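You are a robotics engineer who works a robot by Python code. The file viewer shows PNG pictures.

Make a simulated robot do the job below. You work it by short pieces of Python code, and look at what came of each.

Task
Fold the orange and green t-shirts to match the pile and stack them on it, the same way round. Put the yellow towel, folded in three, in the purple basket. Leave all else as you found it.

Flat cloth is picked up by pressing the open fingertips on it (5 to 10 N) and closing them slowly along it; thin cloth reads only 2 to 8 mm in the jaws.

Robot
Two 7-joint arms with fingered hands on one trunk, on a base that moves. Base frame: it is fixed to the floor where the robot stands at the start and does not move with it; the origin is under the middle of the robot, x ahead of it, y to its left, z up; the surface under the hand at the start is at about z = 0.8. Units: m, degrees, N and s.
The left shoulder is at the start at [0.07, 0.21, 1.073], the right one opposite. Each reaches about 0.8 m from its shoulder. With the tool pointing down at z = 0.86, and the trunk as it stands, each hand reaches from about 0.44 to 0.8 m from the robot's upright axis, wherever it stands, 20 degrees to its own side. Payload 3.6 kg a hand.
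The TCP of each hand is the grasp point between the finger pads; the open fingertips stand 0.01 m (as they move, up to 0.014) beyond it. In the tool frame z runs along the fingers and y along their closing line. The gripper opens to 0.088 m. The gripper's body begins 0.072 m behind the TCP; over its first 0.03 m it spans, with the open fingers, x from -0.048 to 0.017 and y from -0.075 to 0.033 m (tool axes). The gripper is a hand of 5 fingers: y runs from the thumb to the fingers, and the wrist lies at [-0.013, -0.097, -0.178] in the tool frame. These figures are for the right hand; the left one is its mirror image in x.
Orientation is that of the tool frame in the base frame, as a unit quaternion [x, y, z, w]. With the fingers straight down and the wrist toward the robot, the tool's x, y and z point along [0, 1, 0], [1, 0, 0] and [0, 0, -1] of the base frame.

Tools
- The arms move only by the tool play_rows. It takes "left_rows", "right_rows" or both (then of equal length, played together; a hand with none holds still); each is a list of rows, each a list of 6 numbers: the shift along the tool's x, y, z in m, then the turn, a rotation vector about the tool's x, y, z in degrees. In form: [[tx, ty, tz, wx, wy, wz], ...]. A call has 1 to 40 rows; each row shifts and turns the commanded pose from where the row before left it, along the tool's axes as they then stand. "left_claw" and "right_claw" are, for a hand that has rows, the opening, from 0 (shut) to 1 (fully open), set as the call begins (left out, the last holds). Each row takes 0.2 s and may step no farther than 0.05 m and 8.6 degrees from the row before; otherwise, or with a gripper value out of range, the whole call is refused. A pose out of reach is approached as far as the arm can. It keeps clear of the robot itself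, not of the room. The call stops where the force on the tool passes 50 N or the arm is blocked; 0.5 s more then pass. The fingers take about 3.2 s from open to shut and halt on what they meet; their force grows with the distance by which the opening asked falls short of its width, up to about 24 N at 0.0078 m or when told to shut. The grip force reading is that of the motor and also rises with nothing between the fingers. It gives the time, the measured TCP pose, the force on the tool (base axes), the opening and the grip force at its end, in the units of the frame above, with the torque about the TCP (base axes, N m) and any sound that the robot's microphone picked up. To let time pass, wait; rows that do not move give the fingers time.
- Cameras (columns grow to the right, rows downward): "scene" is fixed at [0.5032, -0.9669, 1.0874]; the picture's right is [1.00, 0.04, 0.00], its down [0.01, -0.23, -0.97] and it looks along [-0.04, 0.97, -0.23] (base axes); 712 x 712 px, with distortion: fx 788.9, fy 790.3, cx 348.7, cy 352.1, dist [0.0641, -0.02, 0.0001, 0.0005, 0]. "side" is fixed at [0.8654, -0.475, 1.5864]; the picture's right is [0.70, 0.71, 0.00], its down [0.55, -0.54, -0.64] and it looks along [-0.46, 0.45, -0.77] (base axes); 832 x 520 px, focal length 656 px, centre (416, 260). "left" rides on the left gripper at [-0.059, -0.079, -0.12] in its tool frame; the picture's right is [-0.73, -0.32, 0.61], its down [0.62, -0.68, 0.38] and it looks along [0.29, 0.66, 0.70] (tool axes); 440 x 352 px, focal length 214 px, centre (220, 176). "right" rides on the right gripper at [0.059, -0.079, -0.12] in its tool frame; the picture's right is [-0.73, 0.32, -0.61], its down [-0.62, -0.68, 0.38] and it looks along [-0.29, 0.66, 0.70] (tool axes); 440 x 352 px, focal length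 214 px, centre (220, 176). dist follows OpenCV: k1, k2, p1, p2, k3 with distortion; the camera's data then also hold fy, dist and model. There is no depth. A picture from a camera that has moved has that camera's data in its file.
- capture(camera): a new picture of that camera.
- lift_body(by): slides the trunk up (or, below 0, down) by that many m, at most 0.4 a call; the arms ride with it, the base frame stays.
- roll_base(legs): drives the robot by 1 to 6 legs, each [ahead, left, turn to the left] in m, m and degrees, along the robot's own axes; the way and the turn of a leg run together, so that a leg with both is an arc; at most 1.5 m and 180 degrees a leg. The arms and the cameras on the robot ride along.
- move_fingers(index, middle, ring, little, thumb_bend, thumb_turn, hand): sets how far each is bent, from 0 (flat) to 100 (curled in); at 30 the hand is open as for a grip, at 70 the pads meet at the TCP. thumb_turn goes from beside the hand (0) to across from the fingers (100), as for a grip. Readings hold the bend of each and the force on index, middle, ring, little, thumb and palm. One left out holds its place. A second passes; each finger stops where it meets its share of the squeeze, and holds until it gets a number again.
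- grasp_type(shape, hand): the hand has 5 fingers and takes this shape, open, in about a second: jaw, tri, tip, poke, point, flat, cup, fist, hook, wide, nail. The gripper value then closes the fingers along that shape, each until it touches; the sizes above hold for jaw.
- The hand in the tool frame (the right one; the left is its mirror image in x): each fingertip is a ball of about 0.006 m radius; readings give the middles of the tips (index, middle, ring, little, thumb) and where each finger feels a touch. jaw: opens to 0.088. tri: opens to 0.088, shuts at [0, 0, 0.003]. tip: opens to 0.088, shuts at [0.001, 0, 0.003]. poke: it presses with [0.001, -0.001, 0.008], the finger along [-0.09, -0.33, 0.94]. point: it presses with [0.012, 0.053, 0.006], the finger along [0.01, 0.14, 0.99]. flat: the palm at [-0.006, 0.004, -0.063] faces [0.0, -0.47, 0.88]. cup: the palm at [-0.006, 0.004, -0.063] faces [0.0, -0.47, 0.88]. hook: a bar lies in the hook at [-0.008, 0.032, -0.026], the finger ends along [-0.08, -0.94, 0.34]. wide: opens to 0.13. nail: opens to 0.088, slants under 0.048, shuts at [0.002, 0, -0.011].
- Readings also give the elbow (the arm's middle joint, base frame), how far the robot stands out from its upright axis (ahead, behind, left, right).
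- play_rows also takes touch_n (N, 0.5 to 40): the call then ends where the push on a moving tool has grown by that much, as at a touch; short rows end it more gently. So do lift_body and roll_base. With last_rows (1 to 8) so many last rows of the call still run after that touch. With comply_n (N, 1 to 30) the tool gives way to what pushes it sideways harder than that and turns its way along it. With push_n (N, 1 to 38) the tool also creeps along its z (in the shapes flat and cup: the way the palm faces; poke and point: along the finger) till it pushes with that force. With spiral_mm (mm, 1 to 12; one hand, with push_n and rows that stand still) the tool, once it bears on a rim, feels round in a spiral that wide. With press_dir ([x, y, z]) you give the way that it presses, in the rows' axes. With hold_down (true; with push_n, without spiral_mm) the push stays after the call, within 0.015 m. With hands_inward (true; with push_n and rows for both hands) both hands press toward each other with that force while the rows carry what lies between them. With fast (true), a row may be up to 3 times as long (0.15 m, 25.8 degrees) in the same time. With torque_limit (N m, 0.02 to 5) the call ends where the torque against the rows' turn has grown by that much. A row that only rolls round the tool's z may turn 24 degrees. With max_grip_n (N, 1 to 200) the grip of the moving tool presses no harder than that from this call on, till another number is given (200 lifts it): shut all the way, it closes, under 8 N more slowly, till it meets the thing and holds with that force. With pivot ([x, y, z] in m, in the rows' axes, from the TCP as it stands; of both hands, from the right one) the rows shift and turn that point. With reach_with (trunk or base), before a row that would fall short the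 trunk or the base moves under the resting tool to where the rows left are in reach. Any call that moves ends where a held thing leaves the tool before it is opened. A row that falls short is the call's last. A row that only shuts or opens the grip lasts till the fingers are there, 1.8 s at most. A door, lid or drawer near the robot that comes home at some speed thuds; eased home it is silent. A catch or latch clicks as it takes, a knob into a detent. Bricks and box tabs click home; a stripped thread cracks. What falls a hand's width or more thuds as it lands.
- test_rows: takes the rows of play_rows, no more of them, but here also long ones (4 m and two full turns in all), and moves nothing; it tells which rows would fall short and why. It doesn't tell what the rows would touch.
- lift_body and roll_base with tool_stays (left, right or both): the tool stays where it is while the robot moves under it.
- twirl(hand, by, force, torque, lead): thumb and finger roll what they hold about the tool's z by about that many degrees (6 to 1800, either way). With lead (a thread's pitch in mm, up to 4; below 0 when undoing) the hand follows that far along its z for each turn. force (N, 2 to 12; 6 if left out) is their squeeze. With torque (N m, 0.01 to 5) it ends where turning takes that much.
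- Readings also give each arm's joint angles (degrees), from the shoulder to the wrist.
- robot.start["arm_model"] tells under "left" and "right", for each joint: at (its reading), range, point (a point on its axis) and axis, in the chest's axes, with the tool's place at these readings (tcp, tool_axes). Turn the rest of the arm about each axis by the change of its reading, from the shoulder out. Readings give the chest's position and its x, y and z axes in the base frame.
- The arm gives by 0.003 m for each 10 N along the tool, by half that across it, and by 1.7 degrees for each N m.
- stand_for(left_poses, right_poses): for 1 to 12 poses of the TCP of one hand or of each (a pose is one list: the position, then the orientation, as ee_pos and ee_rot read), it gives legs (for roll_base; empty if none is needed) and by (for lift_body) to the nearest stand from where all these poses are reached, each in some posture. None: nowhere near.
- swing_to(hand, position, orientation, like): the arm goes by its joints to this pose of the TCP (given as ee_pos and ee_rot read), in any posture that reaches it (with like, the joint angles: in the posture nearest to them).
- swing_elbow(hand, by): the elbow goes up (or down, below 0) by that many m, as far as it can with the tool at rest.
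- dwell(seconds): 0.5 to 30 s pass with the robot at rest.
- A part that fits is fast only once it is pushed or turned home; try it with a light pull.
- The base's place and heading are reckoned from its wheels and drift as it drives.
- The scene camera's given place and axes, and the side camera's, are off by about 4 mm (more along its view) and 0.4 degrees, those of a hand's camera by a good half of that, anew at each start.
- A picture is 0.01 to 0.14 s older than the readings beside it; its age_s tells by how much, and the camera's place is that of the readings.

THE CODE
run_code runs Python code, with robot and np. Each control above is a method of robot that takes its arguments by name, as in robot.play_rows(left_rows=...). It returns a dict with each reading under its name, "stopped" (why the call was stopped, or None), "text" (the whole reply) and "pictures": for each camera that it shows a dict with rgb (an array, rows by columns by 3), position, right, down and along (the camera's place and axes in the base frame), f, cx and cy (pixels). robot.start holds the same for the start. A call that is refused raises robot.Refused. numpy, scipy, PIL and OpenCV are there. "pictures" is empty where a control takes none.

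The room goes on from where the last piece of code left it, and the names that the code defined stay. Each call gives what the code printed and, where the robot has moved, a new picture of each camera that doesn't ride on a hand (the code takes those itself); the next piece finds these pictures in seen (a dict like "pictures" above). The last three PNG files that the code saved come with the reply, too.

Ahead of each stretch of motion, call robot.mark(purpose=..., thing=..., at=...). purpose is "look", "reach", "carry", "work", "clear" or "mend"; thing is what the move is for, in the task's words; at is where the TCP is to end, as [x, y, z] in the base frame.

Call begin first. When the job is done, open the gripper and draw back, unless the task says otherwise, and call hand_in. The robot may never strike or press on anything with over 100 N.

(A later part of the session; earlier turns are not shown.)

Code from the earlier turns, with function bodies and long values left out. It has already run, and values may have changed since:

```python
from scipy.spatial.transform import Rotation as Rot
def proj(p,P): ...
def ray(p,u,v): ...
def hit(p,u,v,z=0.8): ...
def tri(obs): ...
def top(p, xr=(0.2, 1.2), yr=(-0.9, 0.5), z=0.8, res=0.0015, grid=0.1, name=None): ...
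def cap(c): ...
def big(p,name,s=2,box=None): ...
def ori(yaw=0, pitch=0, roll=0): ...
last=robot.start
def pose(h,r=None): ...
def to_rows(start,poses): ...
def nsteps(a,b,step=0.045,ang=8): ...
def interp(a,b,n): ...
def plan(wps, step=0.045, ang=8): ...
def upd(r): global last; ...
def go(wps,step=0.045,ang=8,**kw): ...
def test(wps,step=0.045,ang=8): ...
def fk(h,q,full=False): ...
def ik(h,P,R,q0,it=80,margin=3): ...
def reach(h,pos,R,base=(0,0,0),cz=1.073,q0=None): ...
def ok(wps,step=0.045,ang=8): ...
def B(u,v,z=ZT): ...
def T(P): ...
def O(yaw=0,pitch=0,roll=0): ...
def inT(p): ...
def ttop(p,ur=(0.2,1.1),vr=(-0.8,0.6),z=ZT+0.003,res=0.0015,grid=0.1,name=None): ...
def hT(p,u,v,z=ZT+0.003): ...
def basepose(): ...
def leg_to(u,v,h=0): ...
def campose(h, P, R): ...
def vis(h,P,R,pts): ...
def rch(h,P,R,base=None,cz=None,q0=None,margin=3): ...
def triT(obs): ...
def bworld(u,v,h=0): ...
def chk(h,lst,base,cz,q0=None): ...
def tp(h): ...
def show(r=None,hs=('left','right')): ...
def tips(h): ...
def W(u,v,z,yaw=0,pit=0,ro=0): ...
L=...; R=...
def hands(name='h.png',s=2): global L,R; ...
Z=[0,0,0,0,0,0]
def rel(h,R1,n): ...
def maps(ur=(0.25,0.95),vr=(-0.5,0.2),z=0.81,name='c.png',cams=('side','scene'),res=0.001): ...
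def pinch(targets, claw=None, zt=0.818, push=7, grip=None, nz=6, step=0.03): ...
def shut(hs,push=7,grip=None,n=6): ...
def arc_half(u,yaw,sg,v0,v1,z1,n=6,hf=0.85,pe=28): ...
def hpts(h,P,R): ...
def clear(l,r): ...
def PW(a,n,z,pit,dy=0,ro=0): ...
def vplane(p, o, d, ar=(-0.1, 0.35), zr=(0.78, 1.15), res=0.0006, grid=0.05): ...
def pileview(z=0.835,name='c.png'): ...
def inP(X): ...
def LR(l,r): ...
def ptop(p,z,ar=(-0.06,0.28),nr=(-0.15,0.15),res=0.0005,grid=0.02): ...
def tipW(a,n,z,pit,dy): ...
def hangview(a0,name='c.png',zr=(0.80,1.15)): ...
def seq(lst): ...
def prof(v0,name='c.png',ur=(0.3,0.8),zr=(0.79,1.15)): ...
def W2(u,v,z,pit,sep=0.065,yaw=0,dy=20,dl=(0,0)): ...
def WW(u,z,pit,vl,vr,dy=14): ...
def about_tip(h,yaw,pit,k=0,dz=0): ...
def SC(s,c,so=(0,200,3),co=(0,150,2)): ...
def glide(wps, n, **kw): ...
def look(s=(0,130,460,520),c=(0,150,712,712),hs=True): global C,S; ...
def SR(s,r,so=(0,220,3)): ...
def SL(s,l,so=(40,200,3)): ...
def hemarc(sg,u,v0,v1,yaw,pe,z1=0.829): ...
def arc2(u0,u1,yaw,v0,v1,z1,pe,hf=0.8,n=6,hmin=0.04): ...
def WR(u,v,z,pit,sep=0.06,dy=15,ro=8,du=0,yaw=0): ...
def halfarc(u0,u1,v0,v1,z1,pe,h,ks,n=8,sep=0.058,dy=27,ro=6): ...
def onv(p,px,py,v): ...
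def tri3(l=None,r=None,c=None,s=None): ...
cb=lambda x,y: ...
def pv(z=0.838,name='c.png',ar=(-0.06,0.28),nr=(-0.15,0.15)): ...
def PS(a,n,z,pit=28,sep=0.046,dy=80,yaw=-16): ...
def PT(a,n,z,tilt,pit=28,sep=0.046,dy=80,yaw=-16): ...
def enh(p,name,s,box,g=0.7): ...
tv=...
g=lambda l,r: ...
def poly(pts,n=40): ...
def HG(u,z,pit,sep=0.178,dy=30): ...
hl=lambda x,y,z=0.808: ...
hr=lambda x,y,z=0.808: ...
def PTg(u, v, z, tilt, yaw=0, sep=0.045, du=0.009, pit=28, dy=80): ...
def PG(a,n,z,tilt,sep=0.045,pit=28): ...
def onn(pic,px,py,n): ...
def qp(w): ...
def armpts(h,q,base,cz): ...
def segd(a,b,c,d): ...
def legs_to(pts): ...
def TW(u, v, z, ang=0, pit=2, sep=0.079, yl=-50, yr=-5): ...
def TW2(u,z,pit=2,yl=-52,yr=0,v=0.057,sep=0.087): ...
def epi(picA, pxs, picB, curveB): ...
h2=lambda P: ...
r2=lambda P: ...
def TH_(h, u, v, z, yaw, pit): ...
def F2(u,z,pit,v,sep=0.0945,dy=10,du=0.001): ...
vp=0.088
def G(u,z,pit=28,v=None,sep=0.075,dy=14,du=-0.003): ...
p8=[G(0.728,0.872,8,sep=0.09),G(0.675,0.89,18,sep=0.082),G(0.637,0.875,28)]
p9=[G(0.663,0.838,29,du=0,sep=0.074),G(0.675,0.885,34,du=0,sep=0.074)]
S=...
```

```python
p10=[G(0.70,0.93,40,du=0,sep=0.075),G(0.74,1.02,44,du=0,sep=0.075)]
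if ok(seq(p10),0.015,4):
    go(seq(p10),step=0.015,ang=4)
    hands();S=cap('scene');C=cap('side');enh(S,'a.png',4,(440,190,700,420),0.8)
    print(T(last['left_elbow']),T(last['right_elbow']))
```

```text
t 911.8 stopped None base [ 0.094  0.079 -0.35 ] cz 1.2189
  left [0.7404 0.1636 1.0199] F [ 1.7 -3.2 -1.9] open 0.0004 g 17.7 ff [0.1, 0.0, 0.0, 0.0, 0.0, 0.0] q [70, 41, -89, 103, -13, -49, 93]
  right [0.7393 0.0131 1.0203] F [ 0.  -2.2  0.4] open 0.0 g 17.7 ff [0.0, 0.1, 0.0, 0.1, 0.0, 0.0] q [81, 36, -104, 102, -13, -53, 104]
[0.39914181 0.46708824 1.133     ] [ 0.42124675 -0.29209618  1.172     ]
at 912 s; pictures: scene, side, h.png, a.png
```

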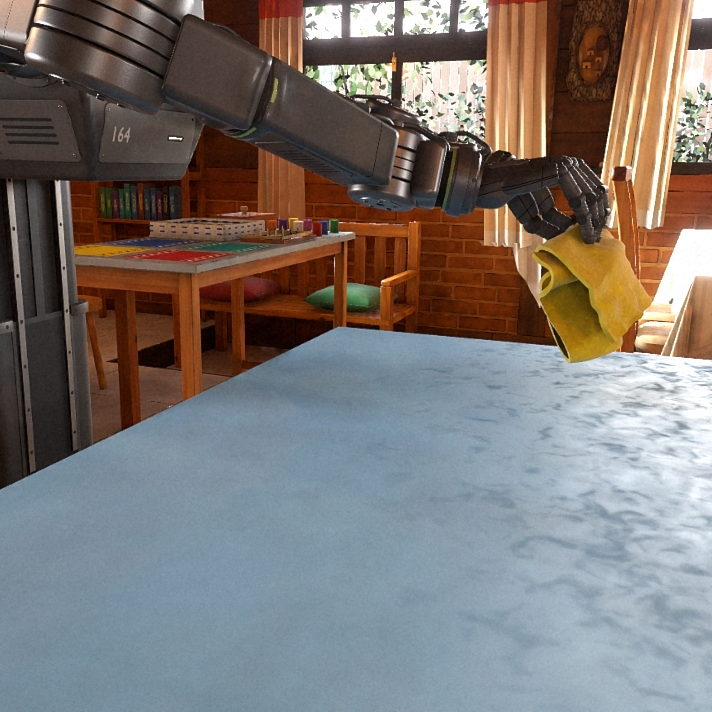

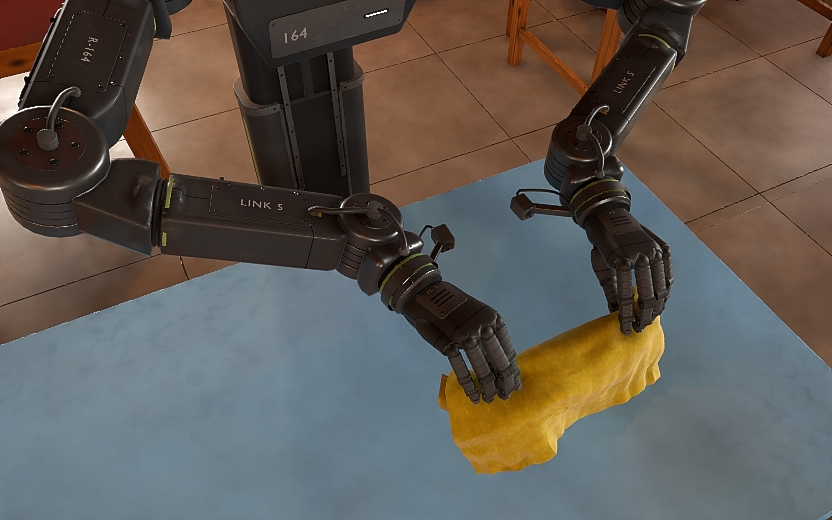

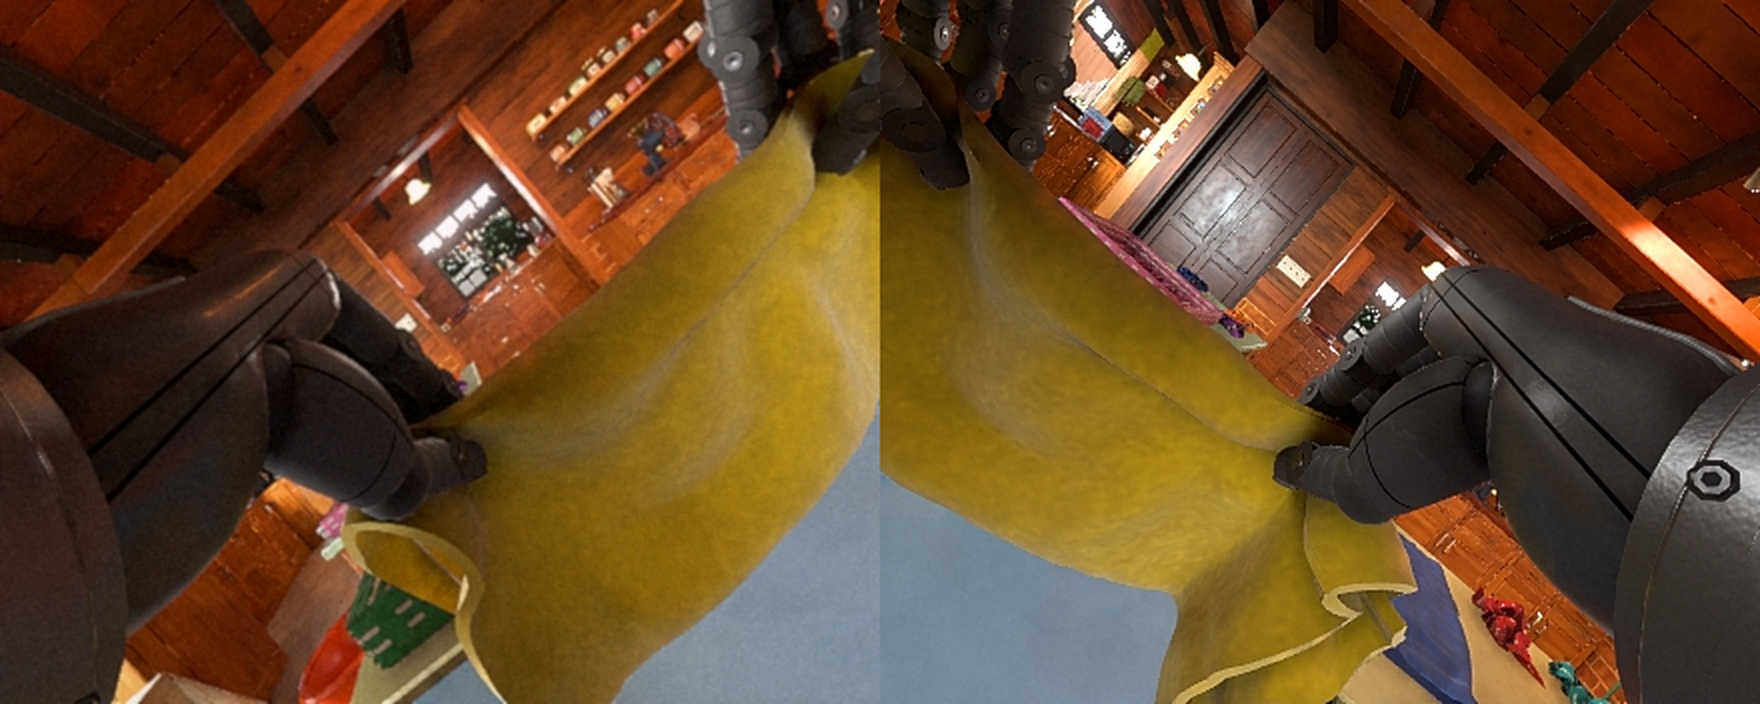

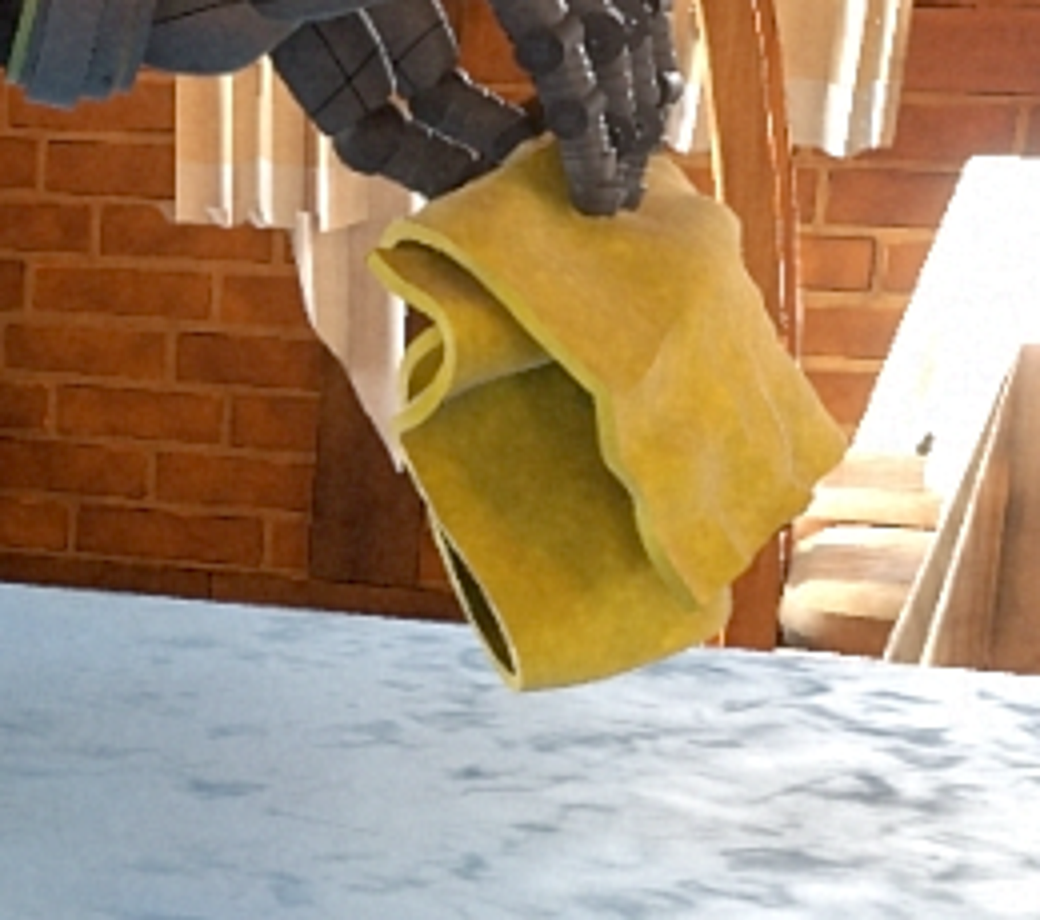

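```python
print('bottom',onv(S,570,362,-0.005))
tb=np.array([0.115,-0.69,-5.0])
def proxy(w,tb):
    cb_=basepose();Rr=Rot.from_euler('z',cb_[2]-tb[2],degrees=True)
    return {h:(B(cb_[0],cb_[1],0)+Rr.apply(w[h][0]-B(tb[0],tb[1],0)),Rr*w[h][1]) for h in w}
vb=-0.775
lay=[G(0.83,0.97,40,vb,du=0),G(0.83,0.93,36,vb,du=0),G(0.79,0.88,26,vb,du=0),G(0.755,0.83,12,vb,du=0),G(0.75,0.92,5,vb,du=0)]
if ok(seq([proxy(w,tb) for w in lay]),0.025,6):
    lg,um=legs_to([tuple(tb)]);print(lg,um)
    upd(robot.roll_base(legs=lg));show()
    hands()
```

```text
bottom [ 0.72229254 -0.005       0.90612443]
[[0.05683349597240829, -0.7675276133682458, -4.649999999999999]] 0.11584488669911161
t 916.7 stopped None base [ 0.12  -0.677 -4.75 ] cz 1.2189
  left [ 0.7725 -0.6395  1.0199] F [ 1.6 -3.2 -2.6] open 0.0004 g 18.4 ff [0.1, 0.1, 0.1, 0.0, 0.0, 0.0] q [70, 41, -89, 103, -13, -49, 93]
  right [ 0.7603 -0.7893  1.0203] F [-0.5 -3.2  0.6] open 0.0 g 18.1 ff [0.0, 0.1, 0.0, 0.0, 0.0, 0.0] q [81, 36, -104, 102, -13, -53, 104]
at 917 s; pictures: scene, side, h.png
```

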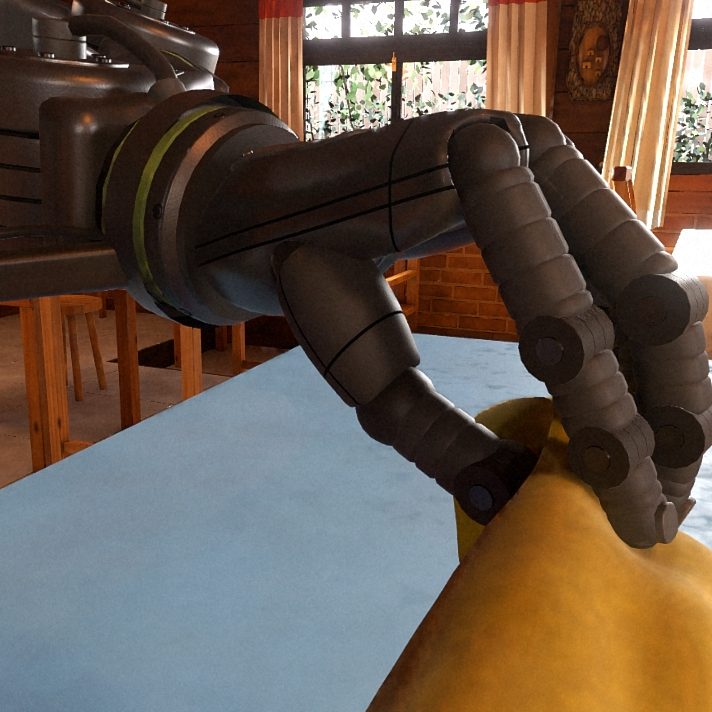

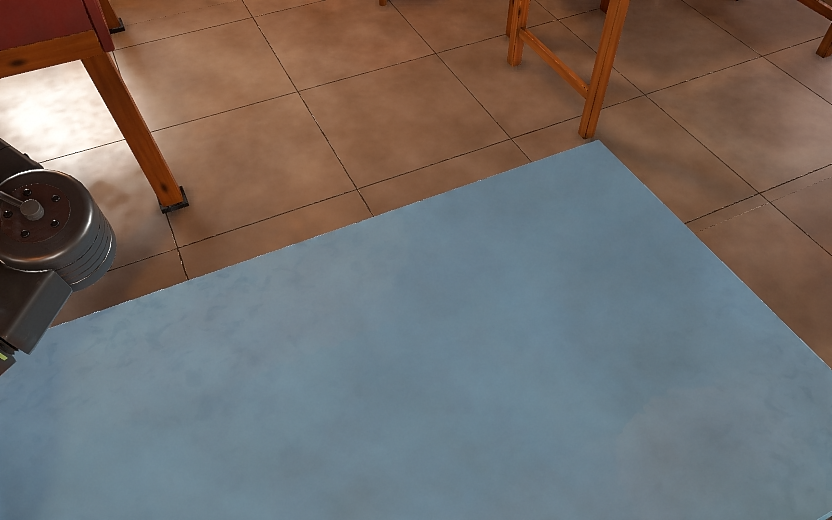

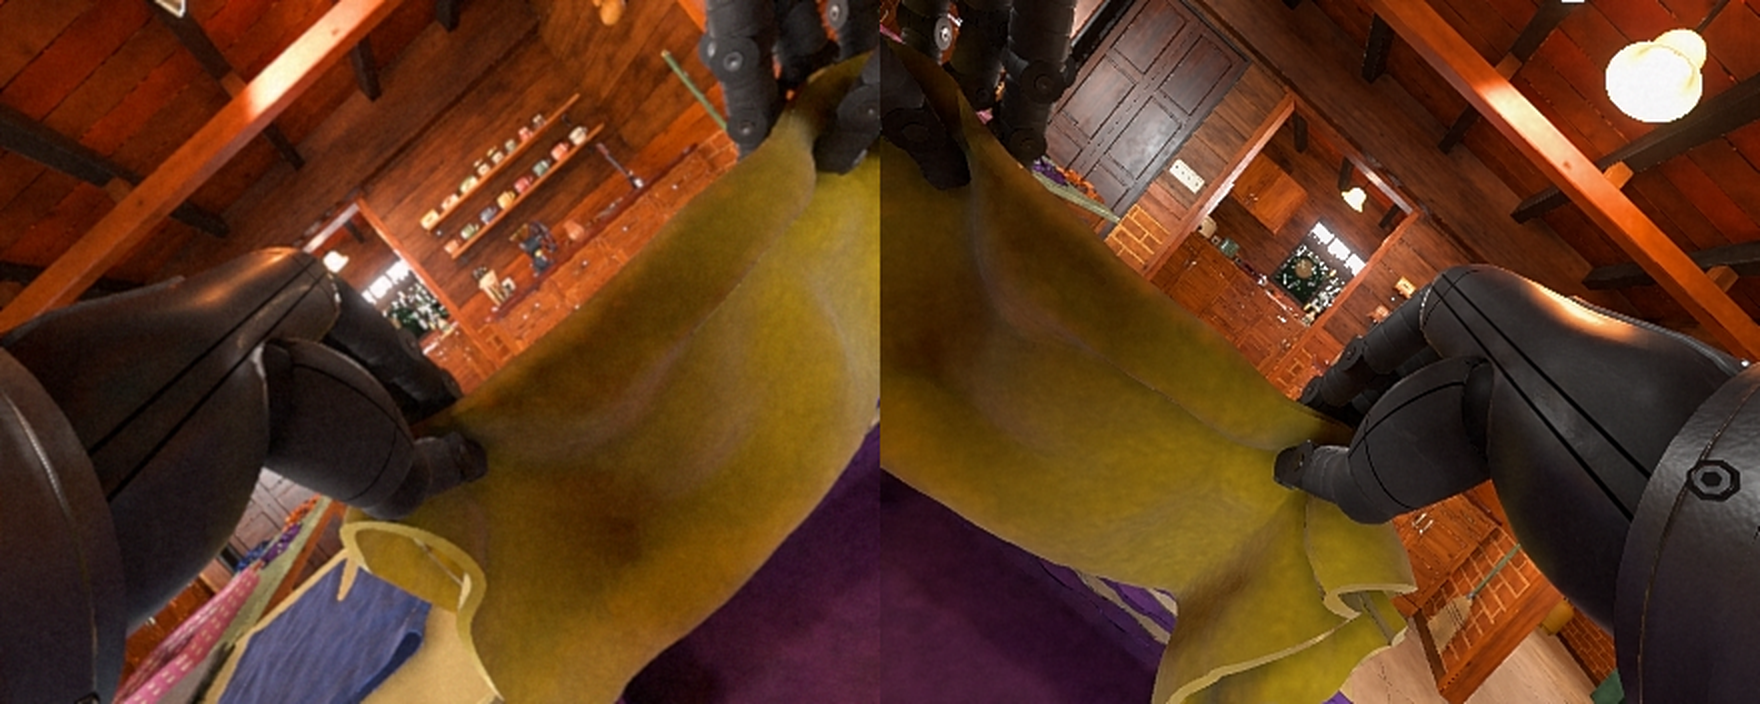

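```python
print('far wall floor line',hr(1000,537,0.808),hr(1160,648,0.808))
w=G(0.785,1.005,22,-0.77,du=0)
if ok(seq([w]),0.015,4):
    go(seq([w]),step=0.015,ang=4)
    hands();tv((0.6,0.95),(-1.0,-0.54),0.808,0.001,[L,R],'c.png',0.05)
```

```text
far wall floor line [ 0.8909 -0.7129] [ 0.8927 -0.8448]
t 919.9 stopped None base [ 0.12  -0.677 -4.75 ] cz 1.2186
  left [ 0.7848 -0.6963  1.005 ] F [ 0.5 -2.3 -1.7] open 0.0 g 18.2 ff [0.0, 0.1, 0.0, 0.1, 0.0, 0.0] q [81, 26, -93, 89, 25, -56, 76]
  right [ 0.7854 -0.8467  1.0049] F [-0.7 -1.7  0. ] open 0.0 g 17.8 ff [0.0, 0.1, 0.0, 0.0, 0.1, 0.0] q [98, 36, -117, 90, 30, -30, 81]
at 920 s; pictures: scene, side, h.png, c.png
```

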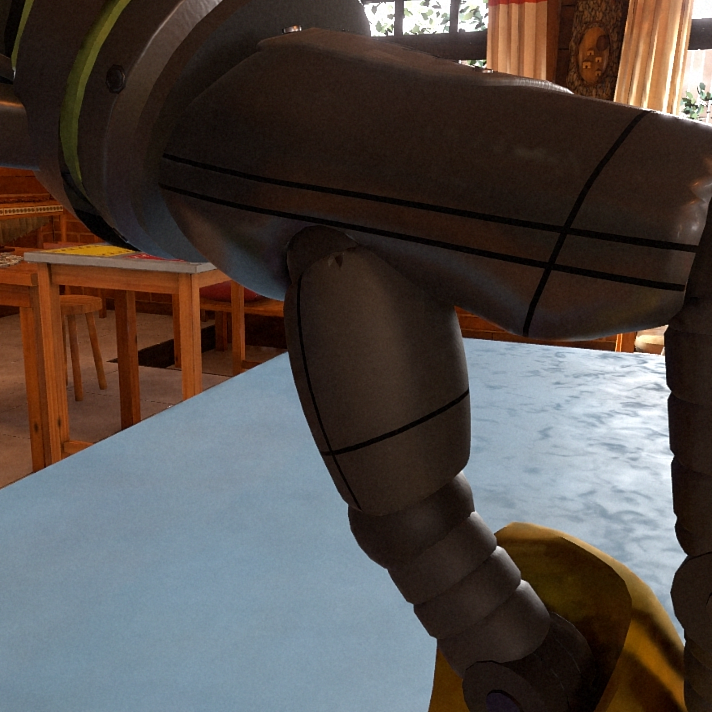

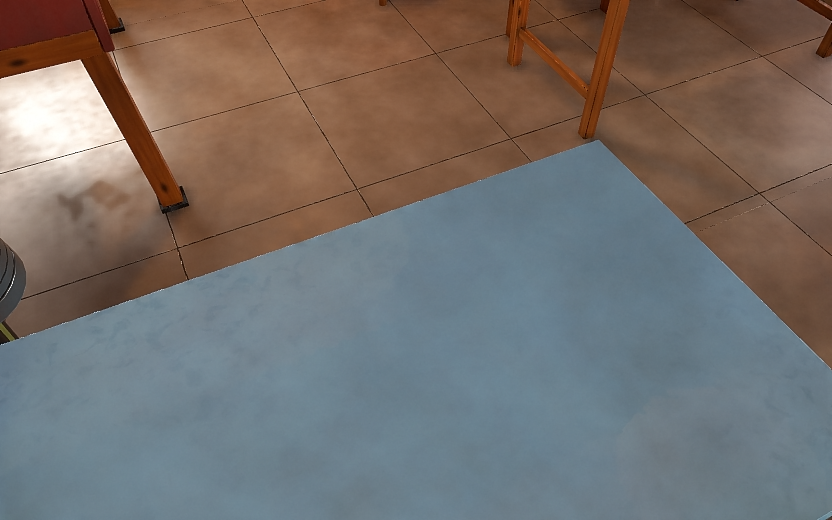

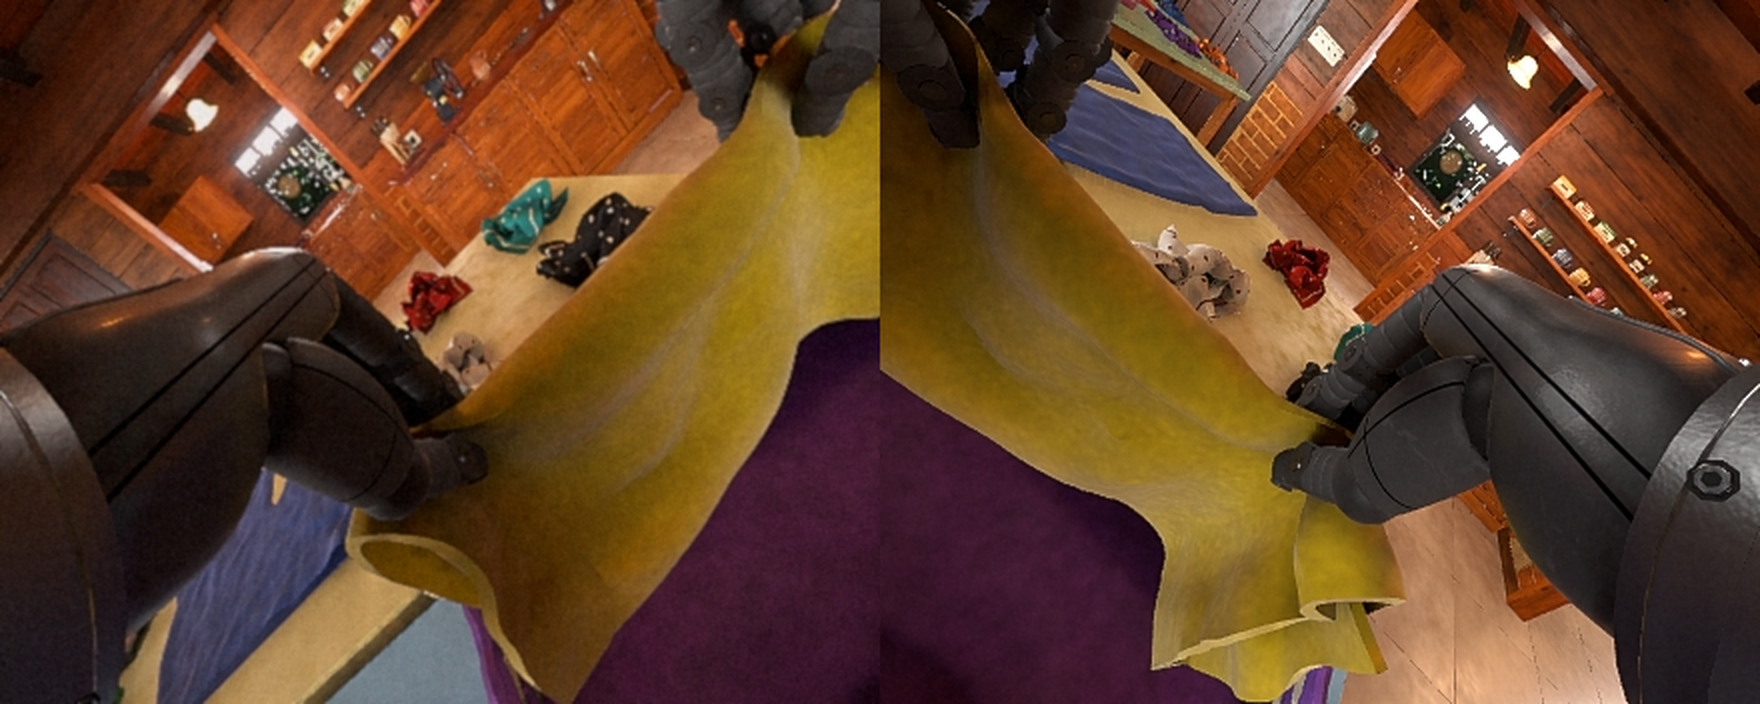

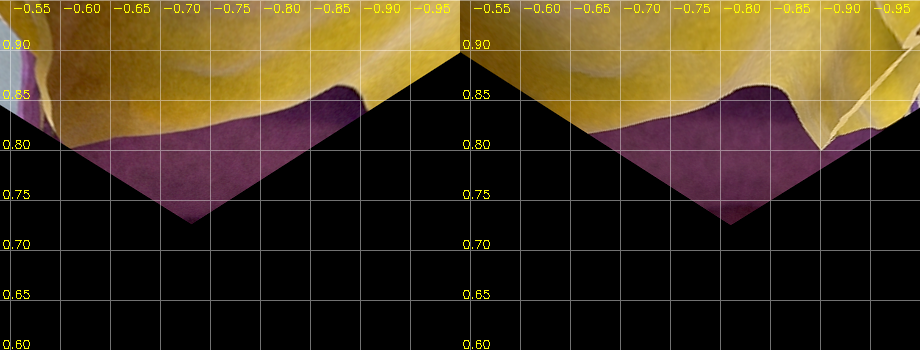

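```python
print('left rim outer',hl(464,610,0.87),hl(492,703,0.87),'right rim outer',hr(1333,672,0.87),hr(1327,703,0.87))
print('table far edge',hl(425,605,0.801),hl(330,700,0.801))
print('towel bottom',LR((803,338),(1130,503)))
for z in (0.89,0.90): print(z,'BL',hl(575,700,z),'BR',hr(1152,670,z))
enh(L,'a.png',6,(160,250,320,352),0.6);enh(R,'b.png',6,(120,260,280,352),0.6)
```

```text
left rim outer [ 0.8475 -0.5981] [ 0.794  -0.5961] right rim outer [ 0.8326 -0.9816] [ 0.8154 -0.982 ]
table far edge [ 0.9427 -0.5207] [ 0.943  -0.3908]
towel bottom (array([ 0.7872, -0.8219,  0.9118]), array([0.0002, 0.0002]))
0.89 BL [ 0.7587 -0.646 ] BR [ 0.7573 -0.8771]
0.9 BL [ 0.7535 -0.65  ] BR [ 0.7521 -0.874 ]
at 920 s; pictures: a.png, b.png
```

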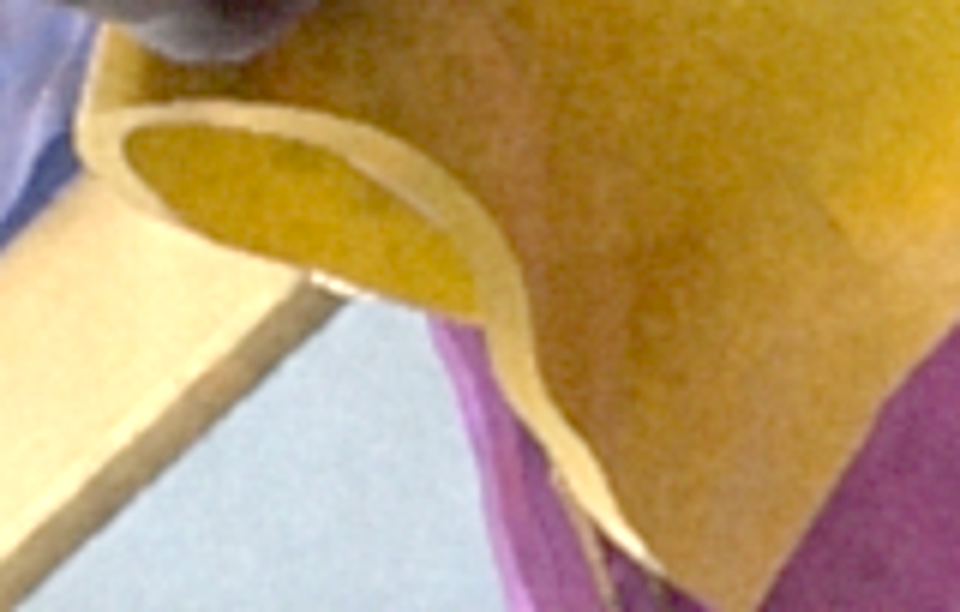

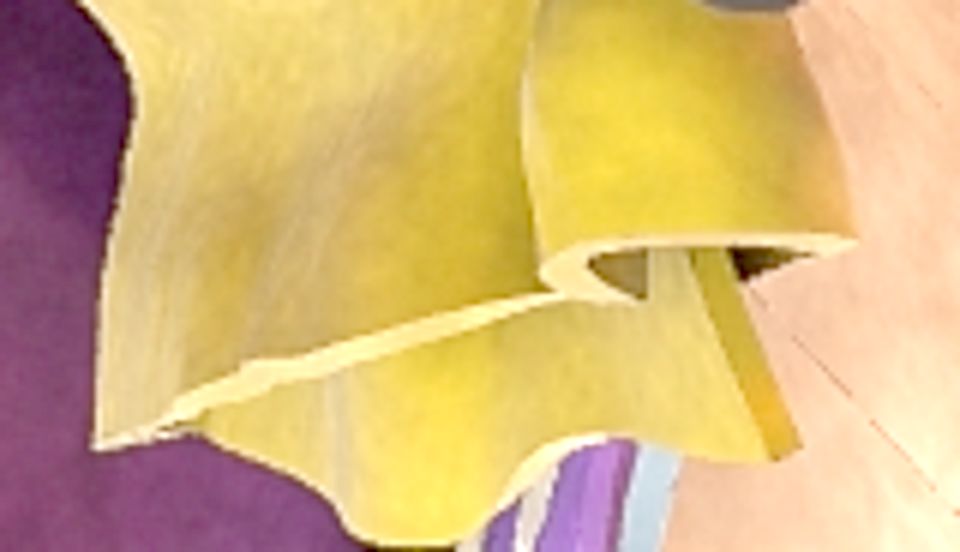

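```python
vb=-0.788
robot.mark(purpose='carry',thing='yellow towel',at=list(B(0.748,vb,0.832)))
p11=[G(0.838,0.975,32,vb,du=0),G(0.848,0.93,34,vb,du=0),G(0.812,0.903,32,vb,du=0),G(0.775,0.872,24,vb,du=0)]
if ok(seq(p11+[G(0.748,0.832,12,vb,du=0)]),0.012,4):
    go(seq(p11),step=0.012,ang=4)
    hands()
    print(T(last['left_elbow']),T(last['right_elbow']))
```

```text
t 925.3 stopped None base [ 0.12  -0.677 -4.75 ] cz 1.2191
  left [ 0.7743 -0.713   0.8724] F [ 1.9 -1.5 -2. ] open 0.0 g 18.3 ff [0.0, 0.1, 0.1, 0.1, 0.0, 0.1] q [65, 20, -94, 77, 3, -49, 87]
  right [ 0.7747 -0.8621  0.8724] F [-0.1 -2.1  0.4] open 0.0 g 17.8 ff [0.0, 0.1, 0.0, 0.0, 0.0, 0.0] q [71, 36, -102, 80, 2, -26, 90]
[ 0.48045223 -0.4198448   1.09      ] [ 0.40876618 -1.0704131   1.128     ]
at 925 s; pictures: scene, side, h.png
```

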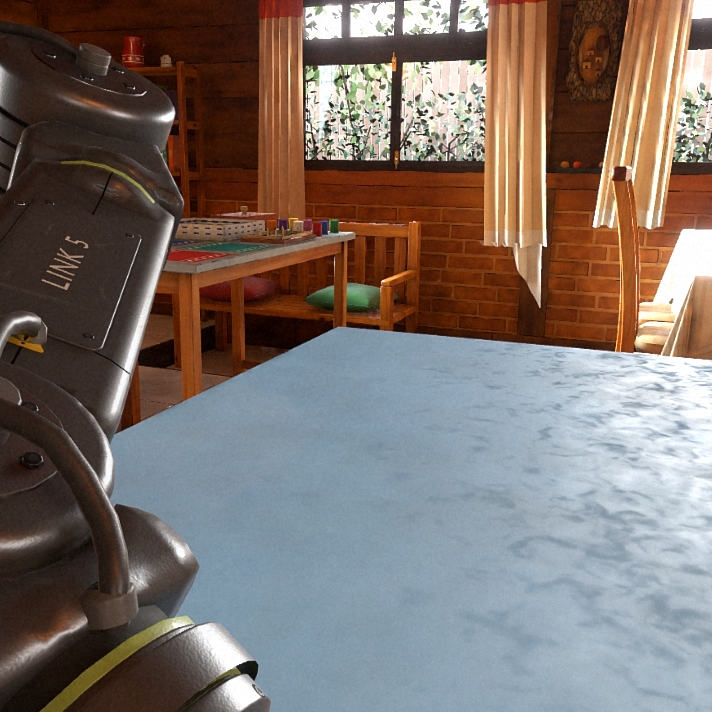

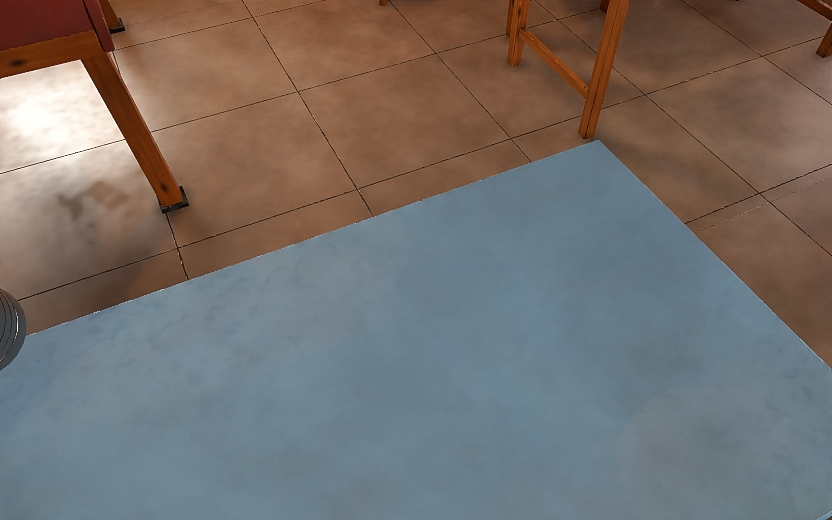

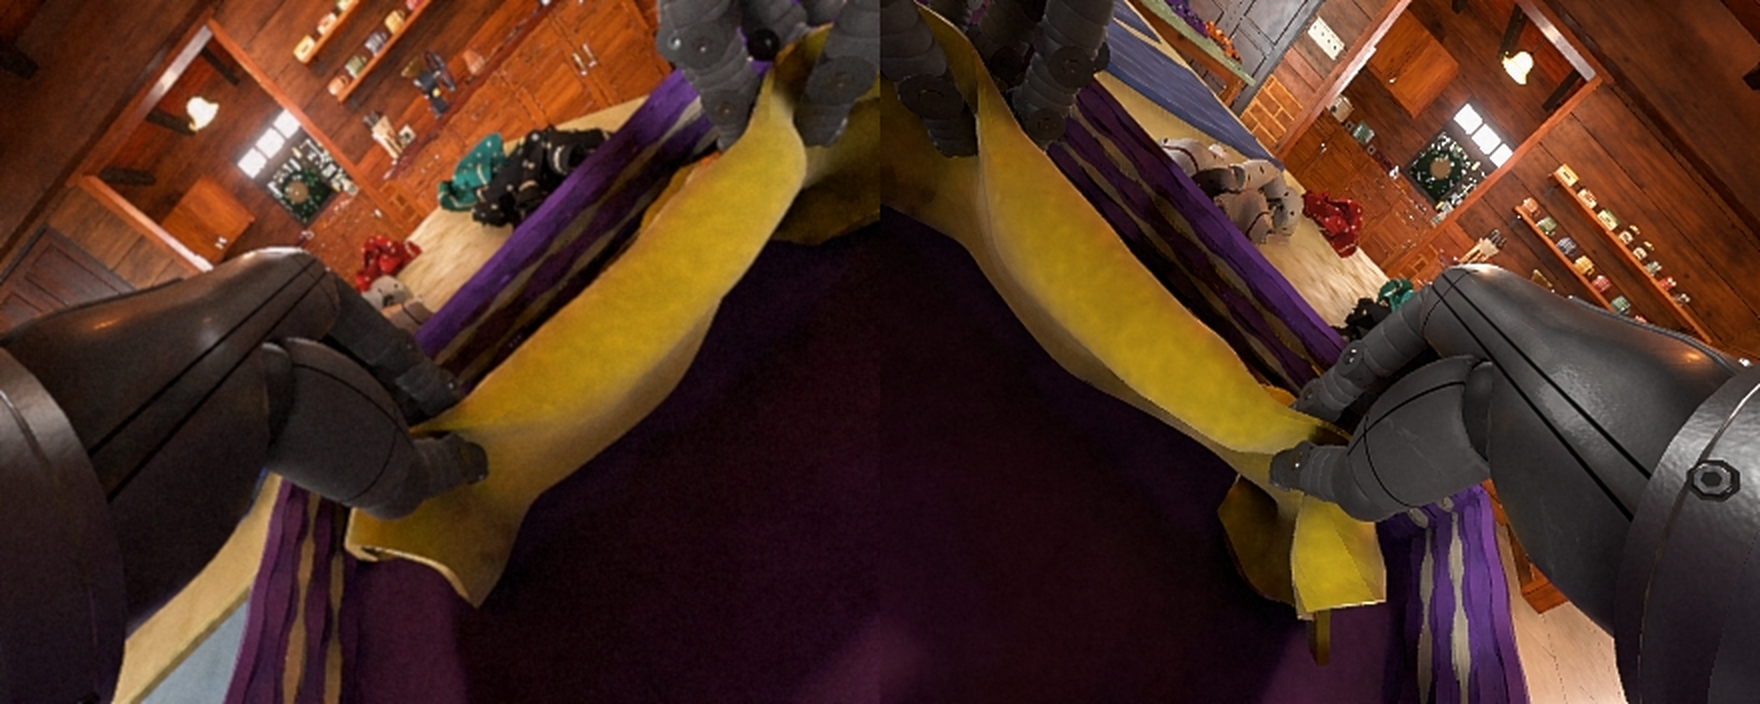

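```python
enh(L,'a.png',5,(260,0,440,180),0.45);enh(R,'b.png',6,(130,200,300,352),0.45)
print(LR((775,238),(1240,477)),LR((840,243),(1218,512)))
for z in (0.812,0.82,0.83): print(z,hr(1218,512,z),hr(1250,590,z),hr(1320,663,z),'|',hl(775,238,z),hl(840,243,z))
```

```text
(array([ 0.7973, -0.8627,  0.8156]), array([0.0014, 0.0014])) (array([ 0.7731, -0.8633,  0.8149]), array([0.0022, 0.0022]))
0.812 [ 0.779  -0.8644] [ 0.762  -0.8922] [ 0.7599 -0.9317] | [ 0.7992 -0.8649] [ 0.7728 -0.8644]
0.82 [ 0.7711 -0.8627] [ 0.7551 -0.8888] [ 0.7531 -0.926 ] | [ 0.7902 -0.8578] [ 0.7654 -0.8573]
0.83 [ 0.7612 -0.8604] [ 0.7465 -0.8846] [ 0.7446 -0.9189] | [ 0.779  -0.8488] [ 0.7561 -0.8484]
at 925 s; pictures: a.png, b.png
```

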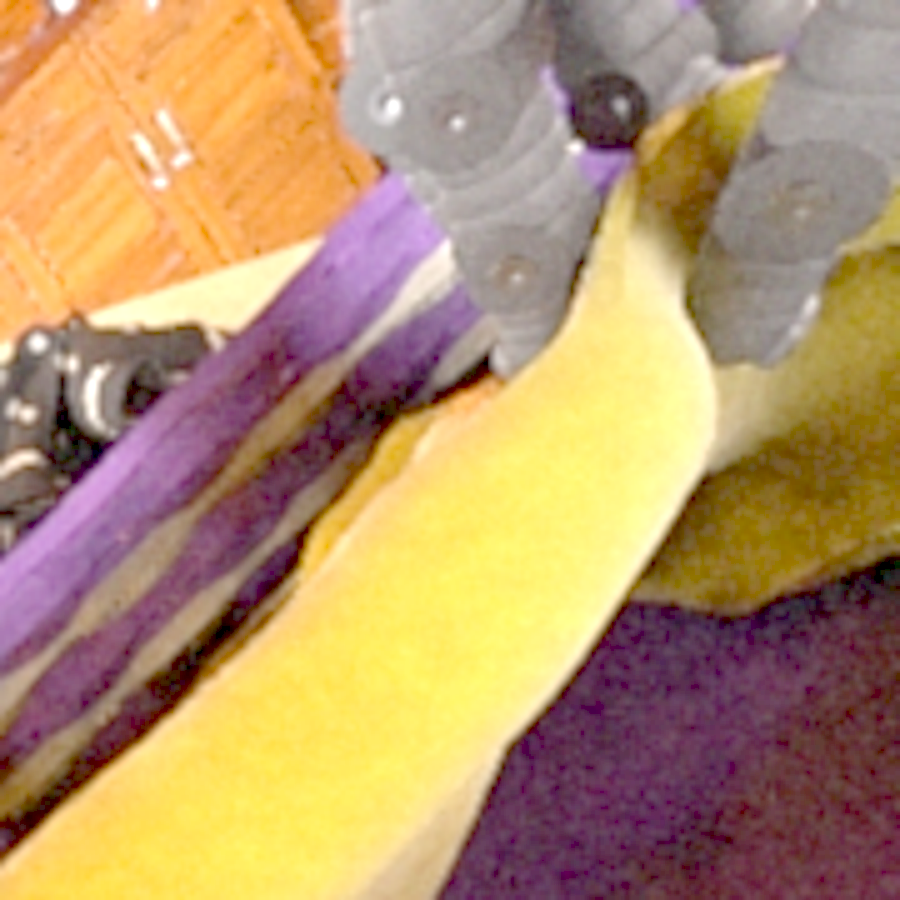

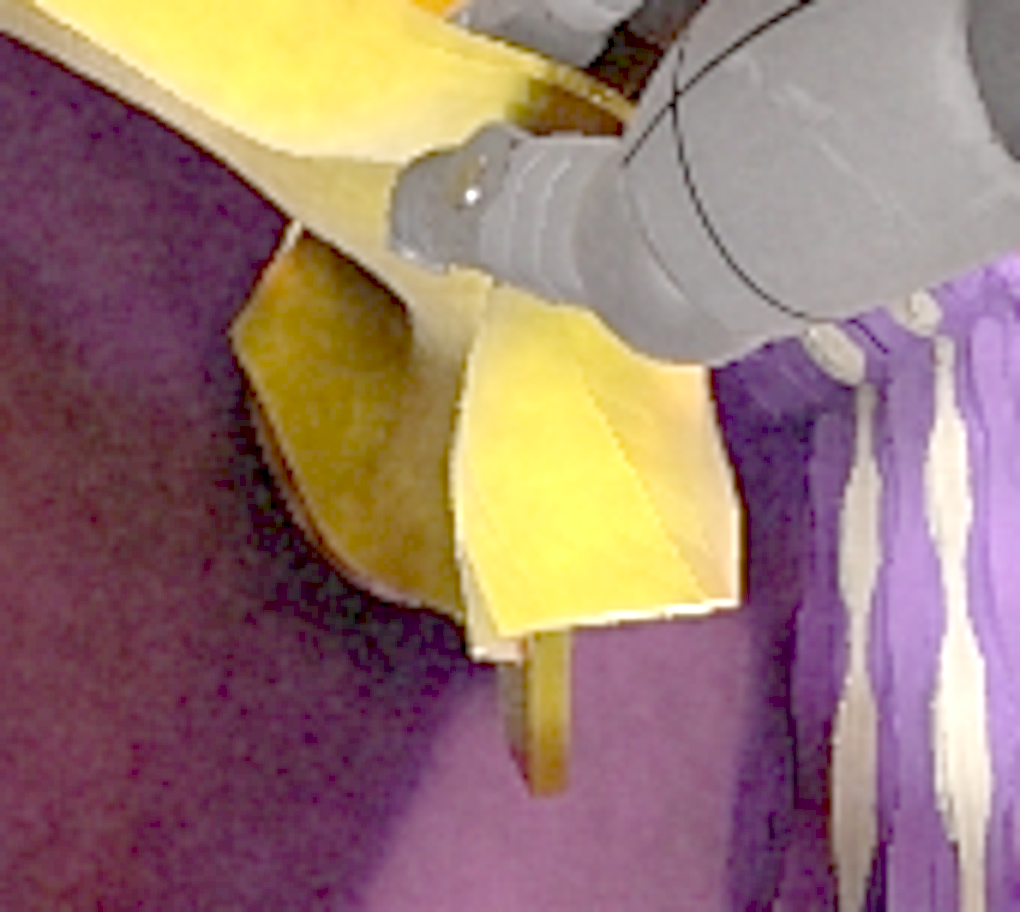

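```python
robot.mark(purpose='mend',thing='yellow towel',at=list(B(0.835,vb,0.945)))
p12=[G(0.80,0.915,24,vb,dy=20,du=0),G(0.83,0.95,24,vb,dy=34,du=0,sep=0.076)]
if ok(seq(p12),0.012,4):
    go(seq(p12),step=0.012,ang=4)
    hands()
```

```text
t 927.9 stopped None base [ 0.12  -0.677 -4.75 ] cz 1.2192
  left [ 0.8303 -0.712   0.9501] F [ 0.3 -3.9 -1.2] open 0.0 g 18.5 ff [0.0, 0.0, 0.0, 0.0, 0.0, 0.0] q [82, 21, -104, 67, 34, -19, 62]
  right [ 0.8306 -0.8634  0.9504] F [ 1.  -0.5 -1.1] open 0.0 g 18.5 ff [0.1, 0.0, 0.0, 0.0, 0.0, 0.1] q [92, 27, -127, 59, 22, 11, 84]
at 929 s; pictures: scene, side, h.png
```

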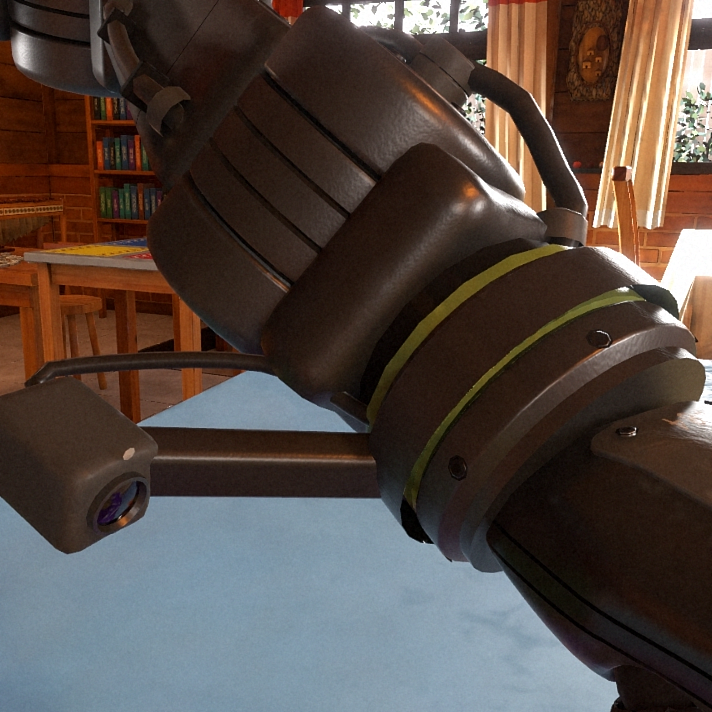

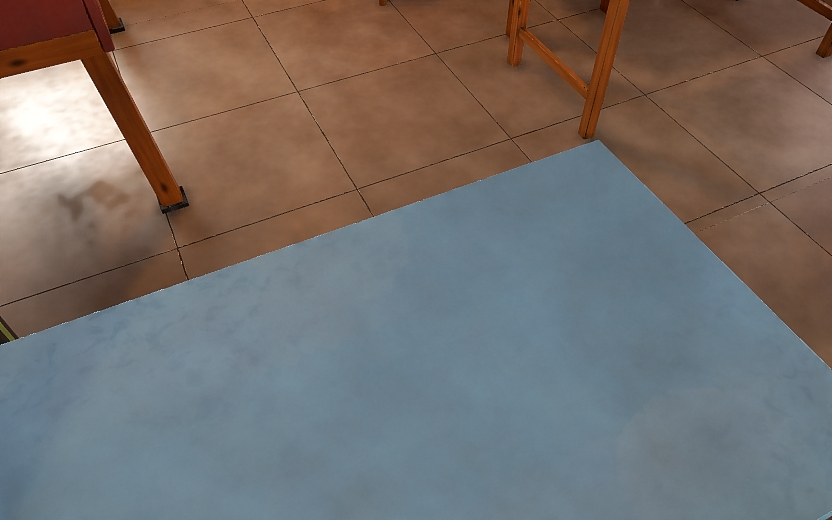

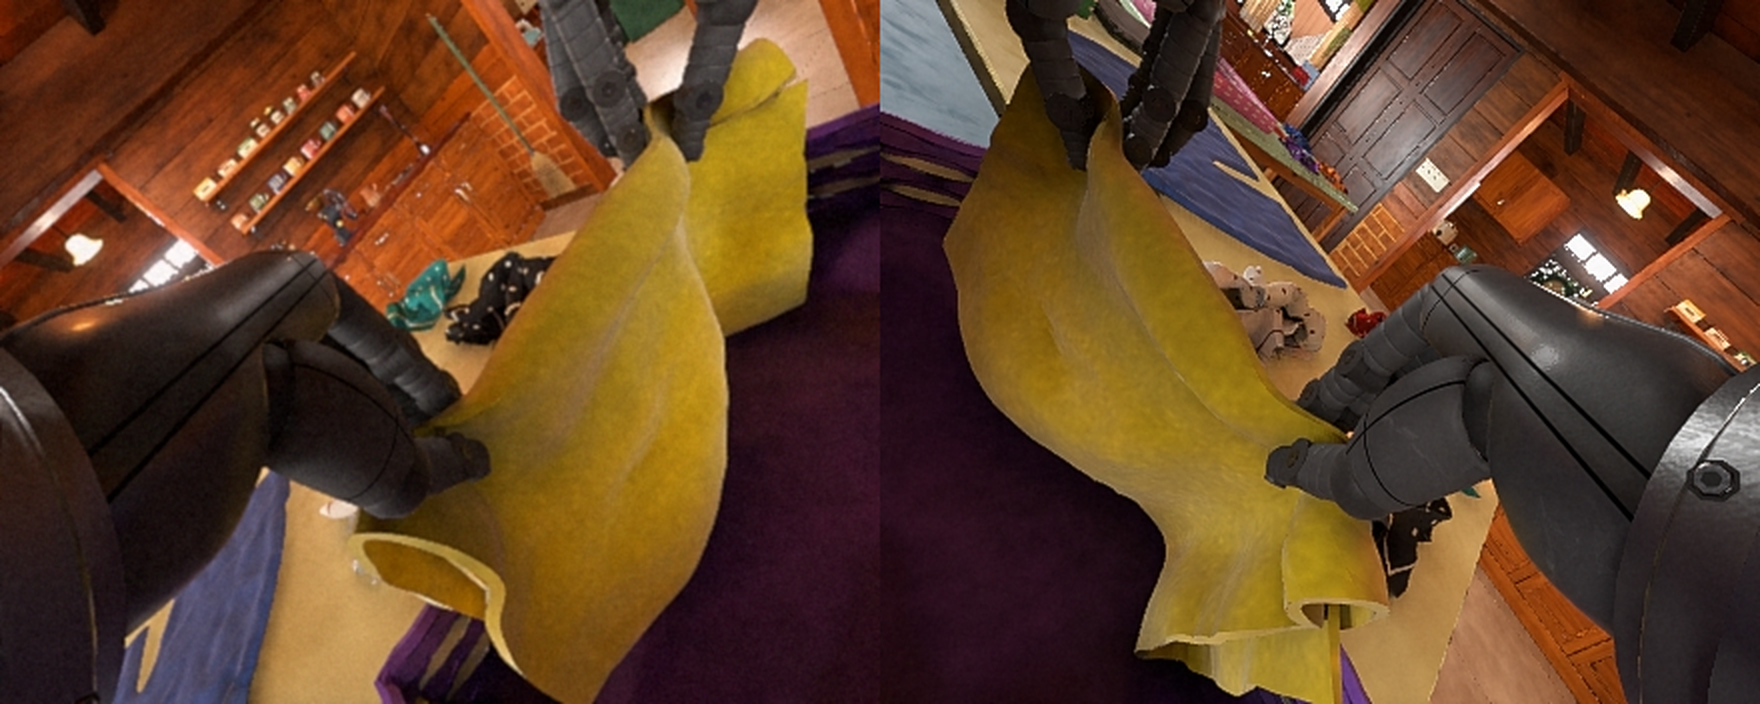

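```python
print('BR',LR((806,302),(1137,655)),'BL',LR((590,706),(944,238)))
print('edge',epi(L,h2([(770,320),(728,335)]),R,r2([(1137,655),(1150,600),(1166,550),(1140,500),(1080,468),(1000,410),(962,340),(955,280),(944,238)])))
print('edge2',epi(L,h2([(727,430),(715,530),(680,600),(630,665)]),R,r2([(1140,500),(1080,468),(1000,410),(962,340),(955,280),(944,238)])))
print('top R corner',LR((795,75),(1388,610)))
```

```text
BR (array([ 0.8237, -0.8923,  0.8171]), array([0.0013, 0.0013])) BL (array([ 0.8146, -0.6618,  0.8428]), array([0.0005, 0.0005]))
edge [[ 0.8382 -0.8825  0.8131  0.    ]
 [ 0.8208 -0.8304  0.862   0.    ]]
edge2 [[ 7.689e-01 -7.527e-01  9.138e-01  0.000e+00]
 [ 7.946e-01 -7.412e-01  8.542e-01  8.000e-04]
 [ 8.137e-01 -7.158e-01  8.210e-01  4.000e-04]
 [ 9.234e-01 -6.718e-01  6.480e-01  0.000e+00]]
top R corner (array([ 0.8043, -0.9179,  0.9405]), array([0.0118, 0.0118]))
at 929 s; pictures: none, as the robot has not moved
```

```python
p13=[G(0.866,0.962,32,vb-0.018,dy=34,du=0,sep=0.076),G(0.862,0.945,34,vb-0.018,dy=34,du=0,sep=0.076),G(0.838,0.93,37,vb-0.004,dy=33,du=0,sep=0.076),
     G(0.818,0.914,38,vb+0.002,dy=30,du=0,sep=0.076),G(0.79,0.895,33,vb+0.004,dy=26,du=0,sep=0.076),G(0.765,0.873,24,vb+0.004,dy=22,du=0,sep=0.076)]
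if ok(seq(p13+[G(0.745,0.832,12,vb+0.004,du=0)]),0.012,4):
    go(seq(p13),step=0.012,ang=4)
    hands();enh(L,'a.png',5,(260,0,440,180),0.45);enh(R,'b.png',6,(130,200,300,352),0.45)
```

```text
t 932.9 stopped None base [ 0.12  -0.677 -4.75 ] cz 1.2189
  left [ 0.7644 -0.7085  0.8721] F [ 0.8 -2.8 -1.4] open 0.0 g 18.4 ff [0.0, 0.0, 0.1, 0.0, 0.0, 0.0] q [50, 22, -71, 80, 4, -42, 61]
  right [ 0.7653 -0.8607  0.8726] F [ 0.7 -1.8  0.2] open 0.0 g 17.7 ff [0.0, 0.0, 0.0, 0.0, 0.0, 0.0] q [57, 39, -80, 79, 25, -20, 47]
at 933 s; pictures: scene, side, h.png, a.png, b.png
```

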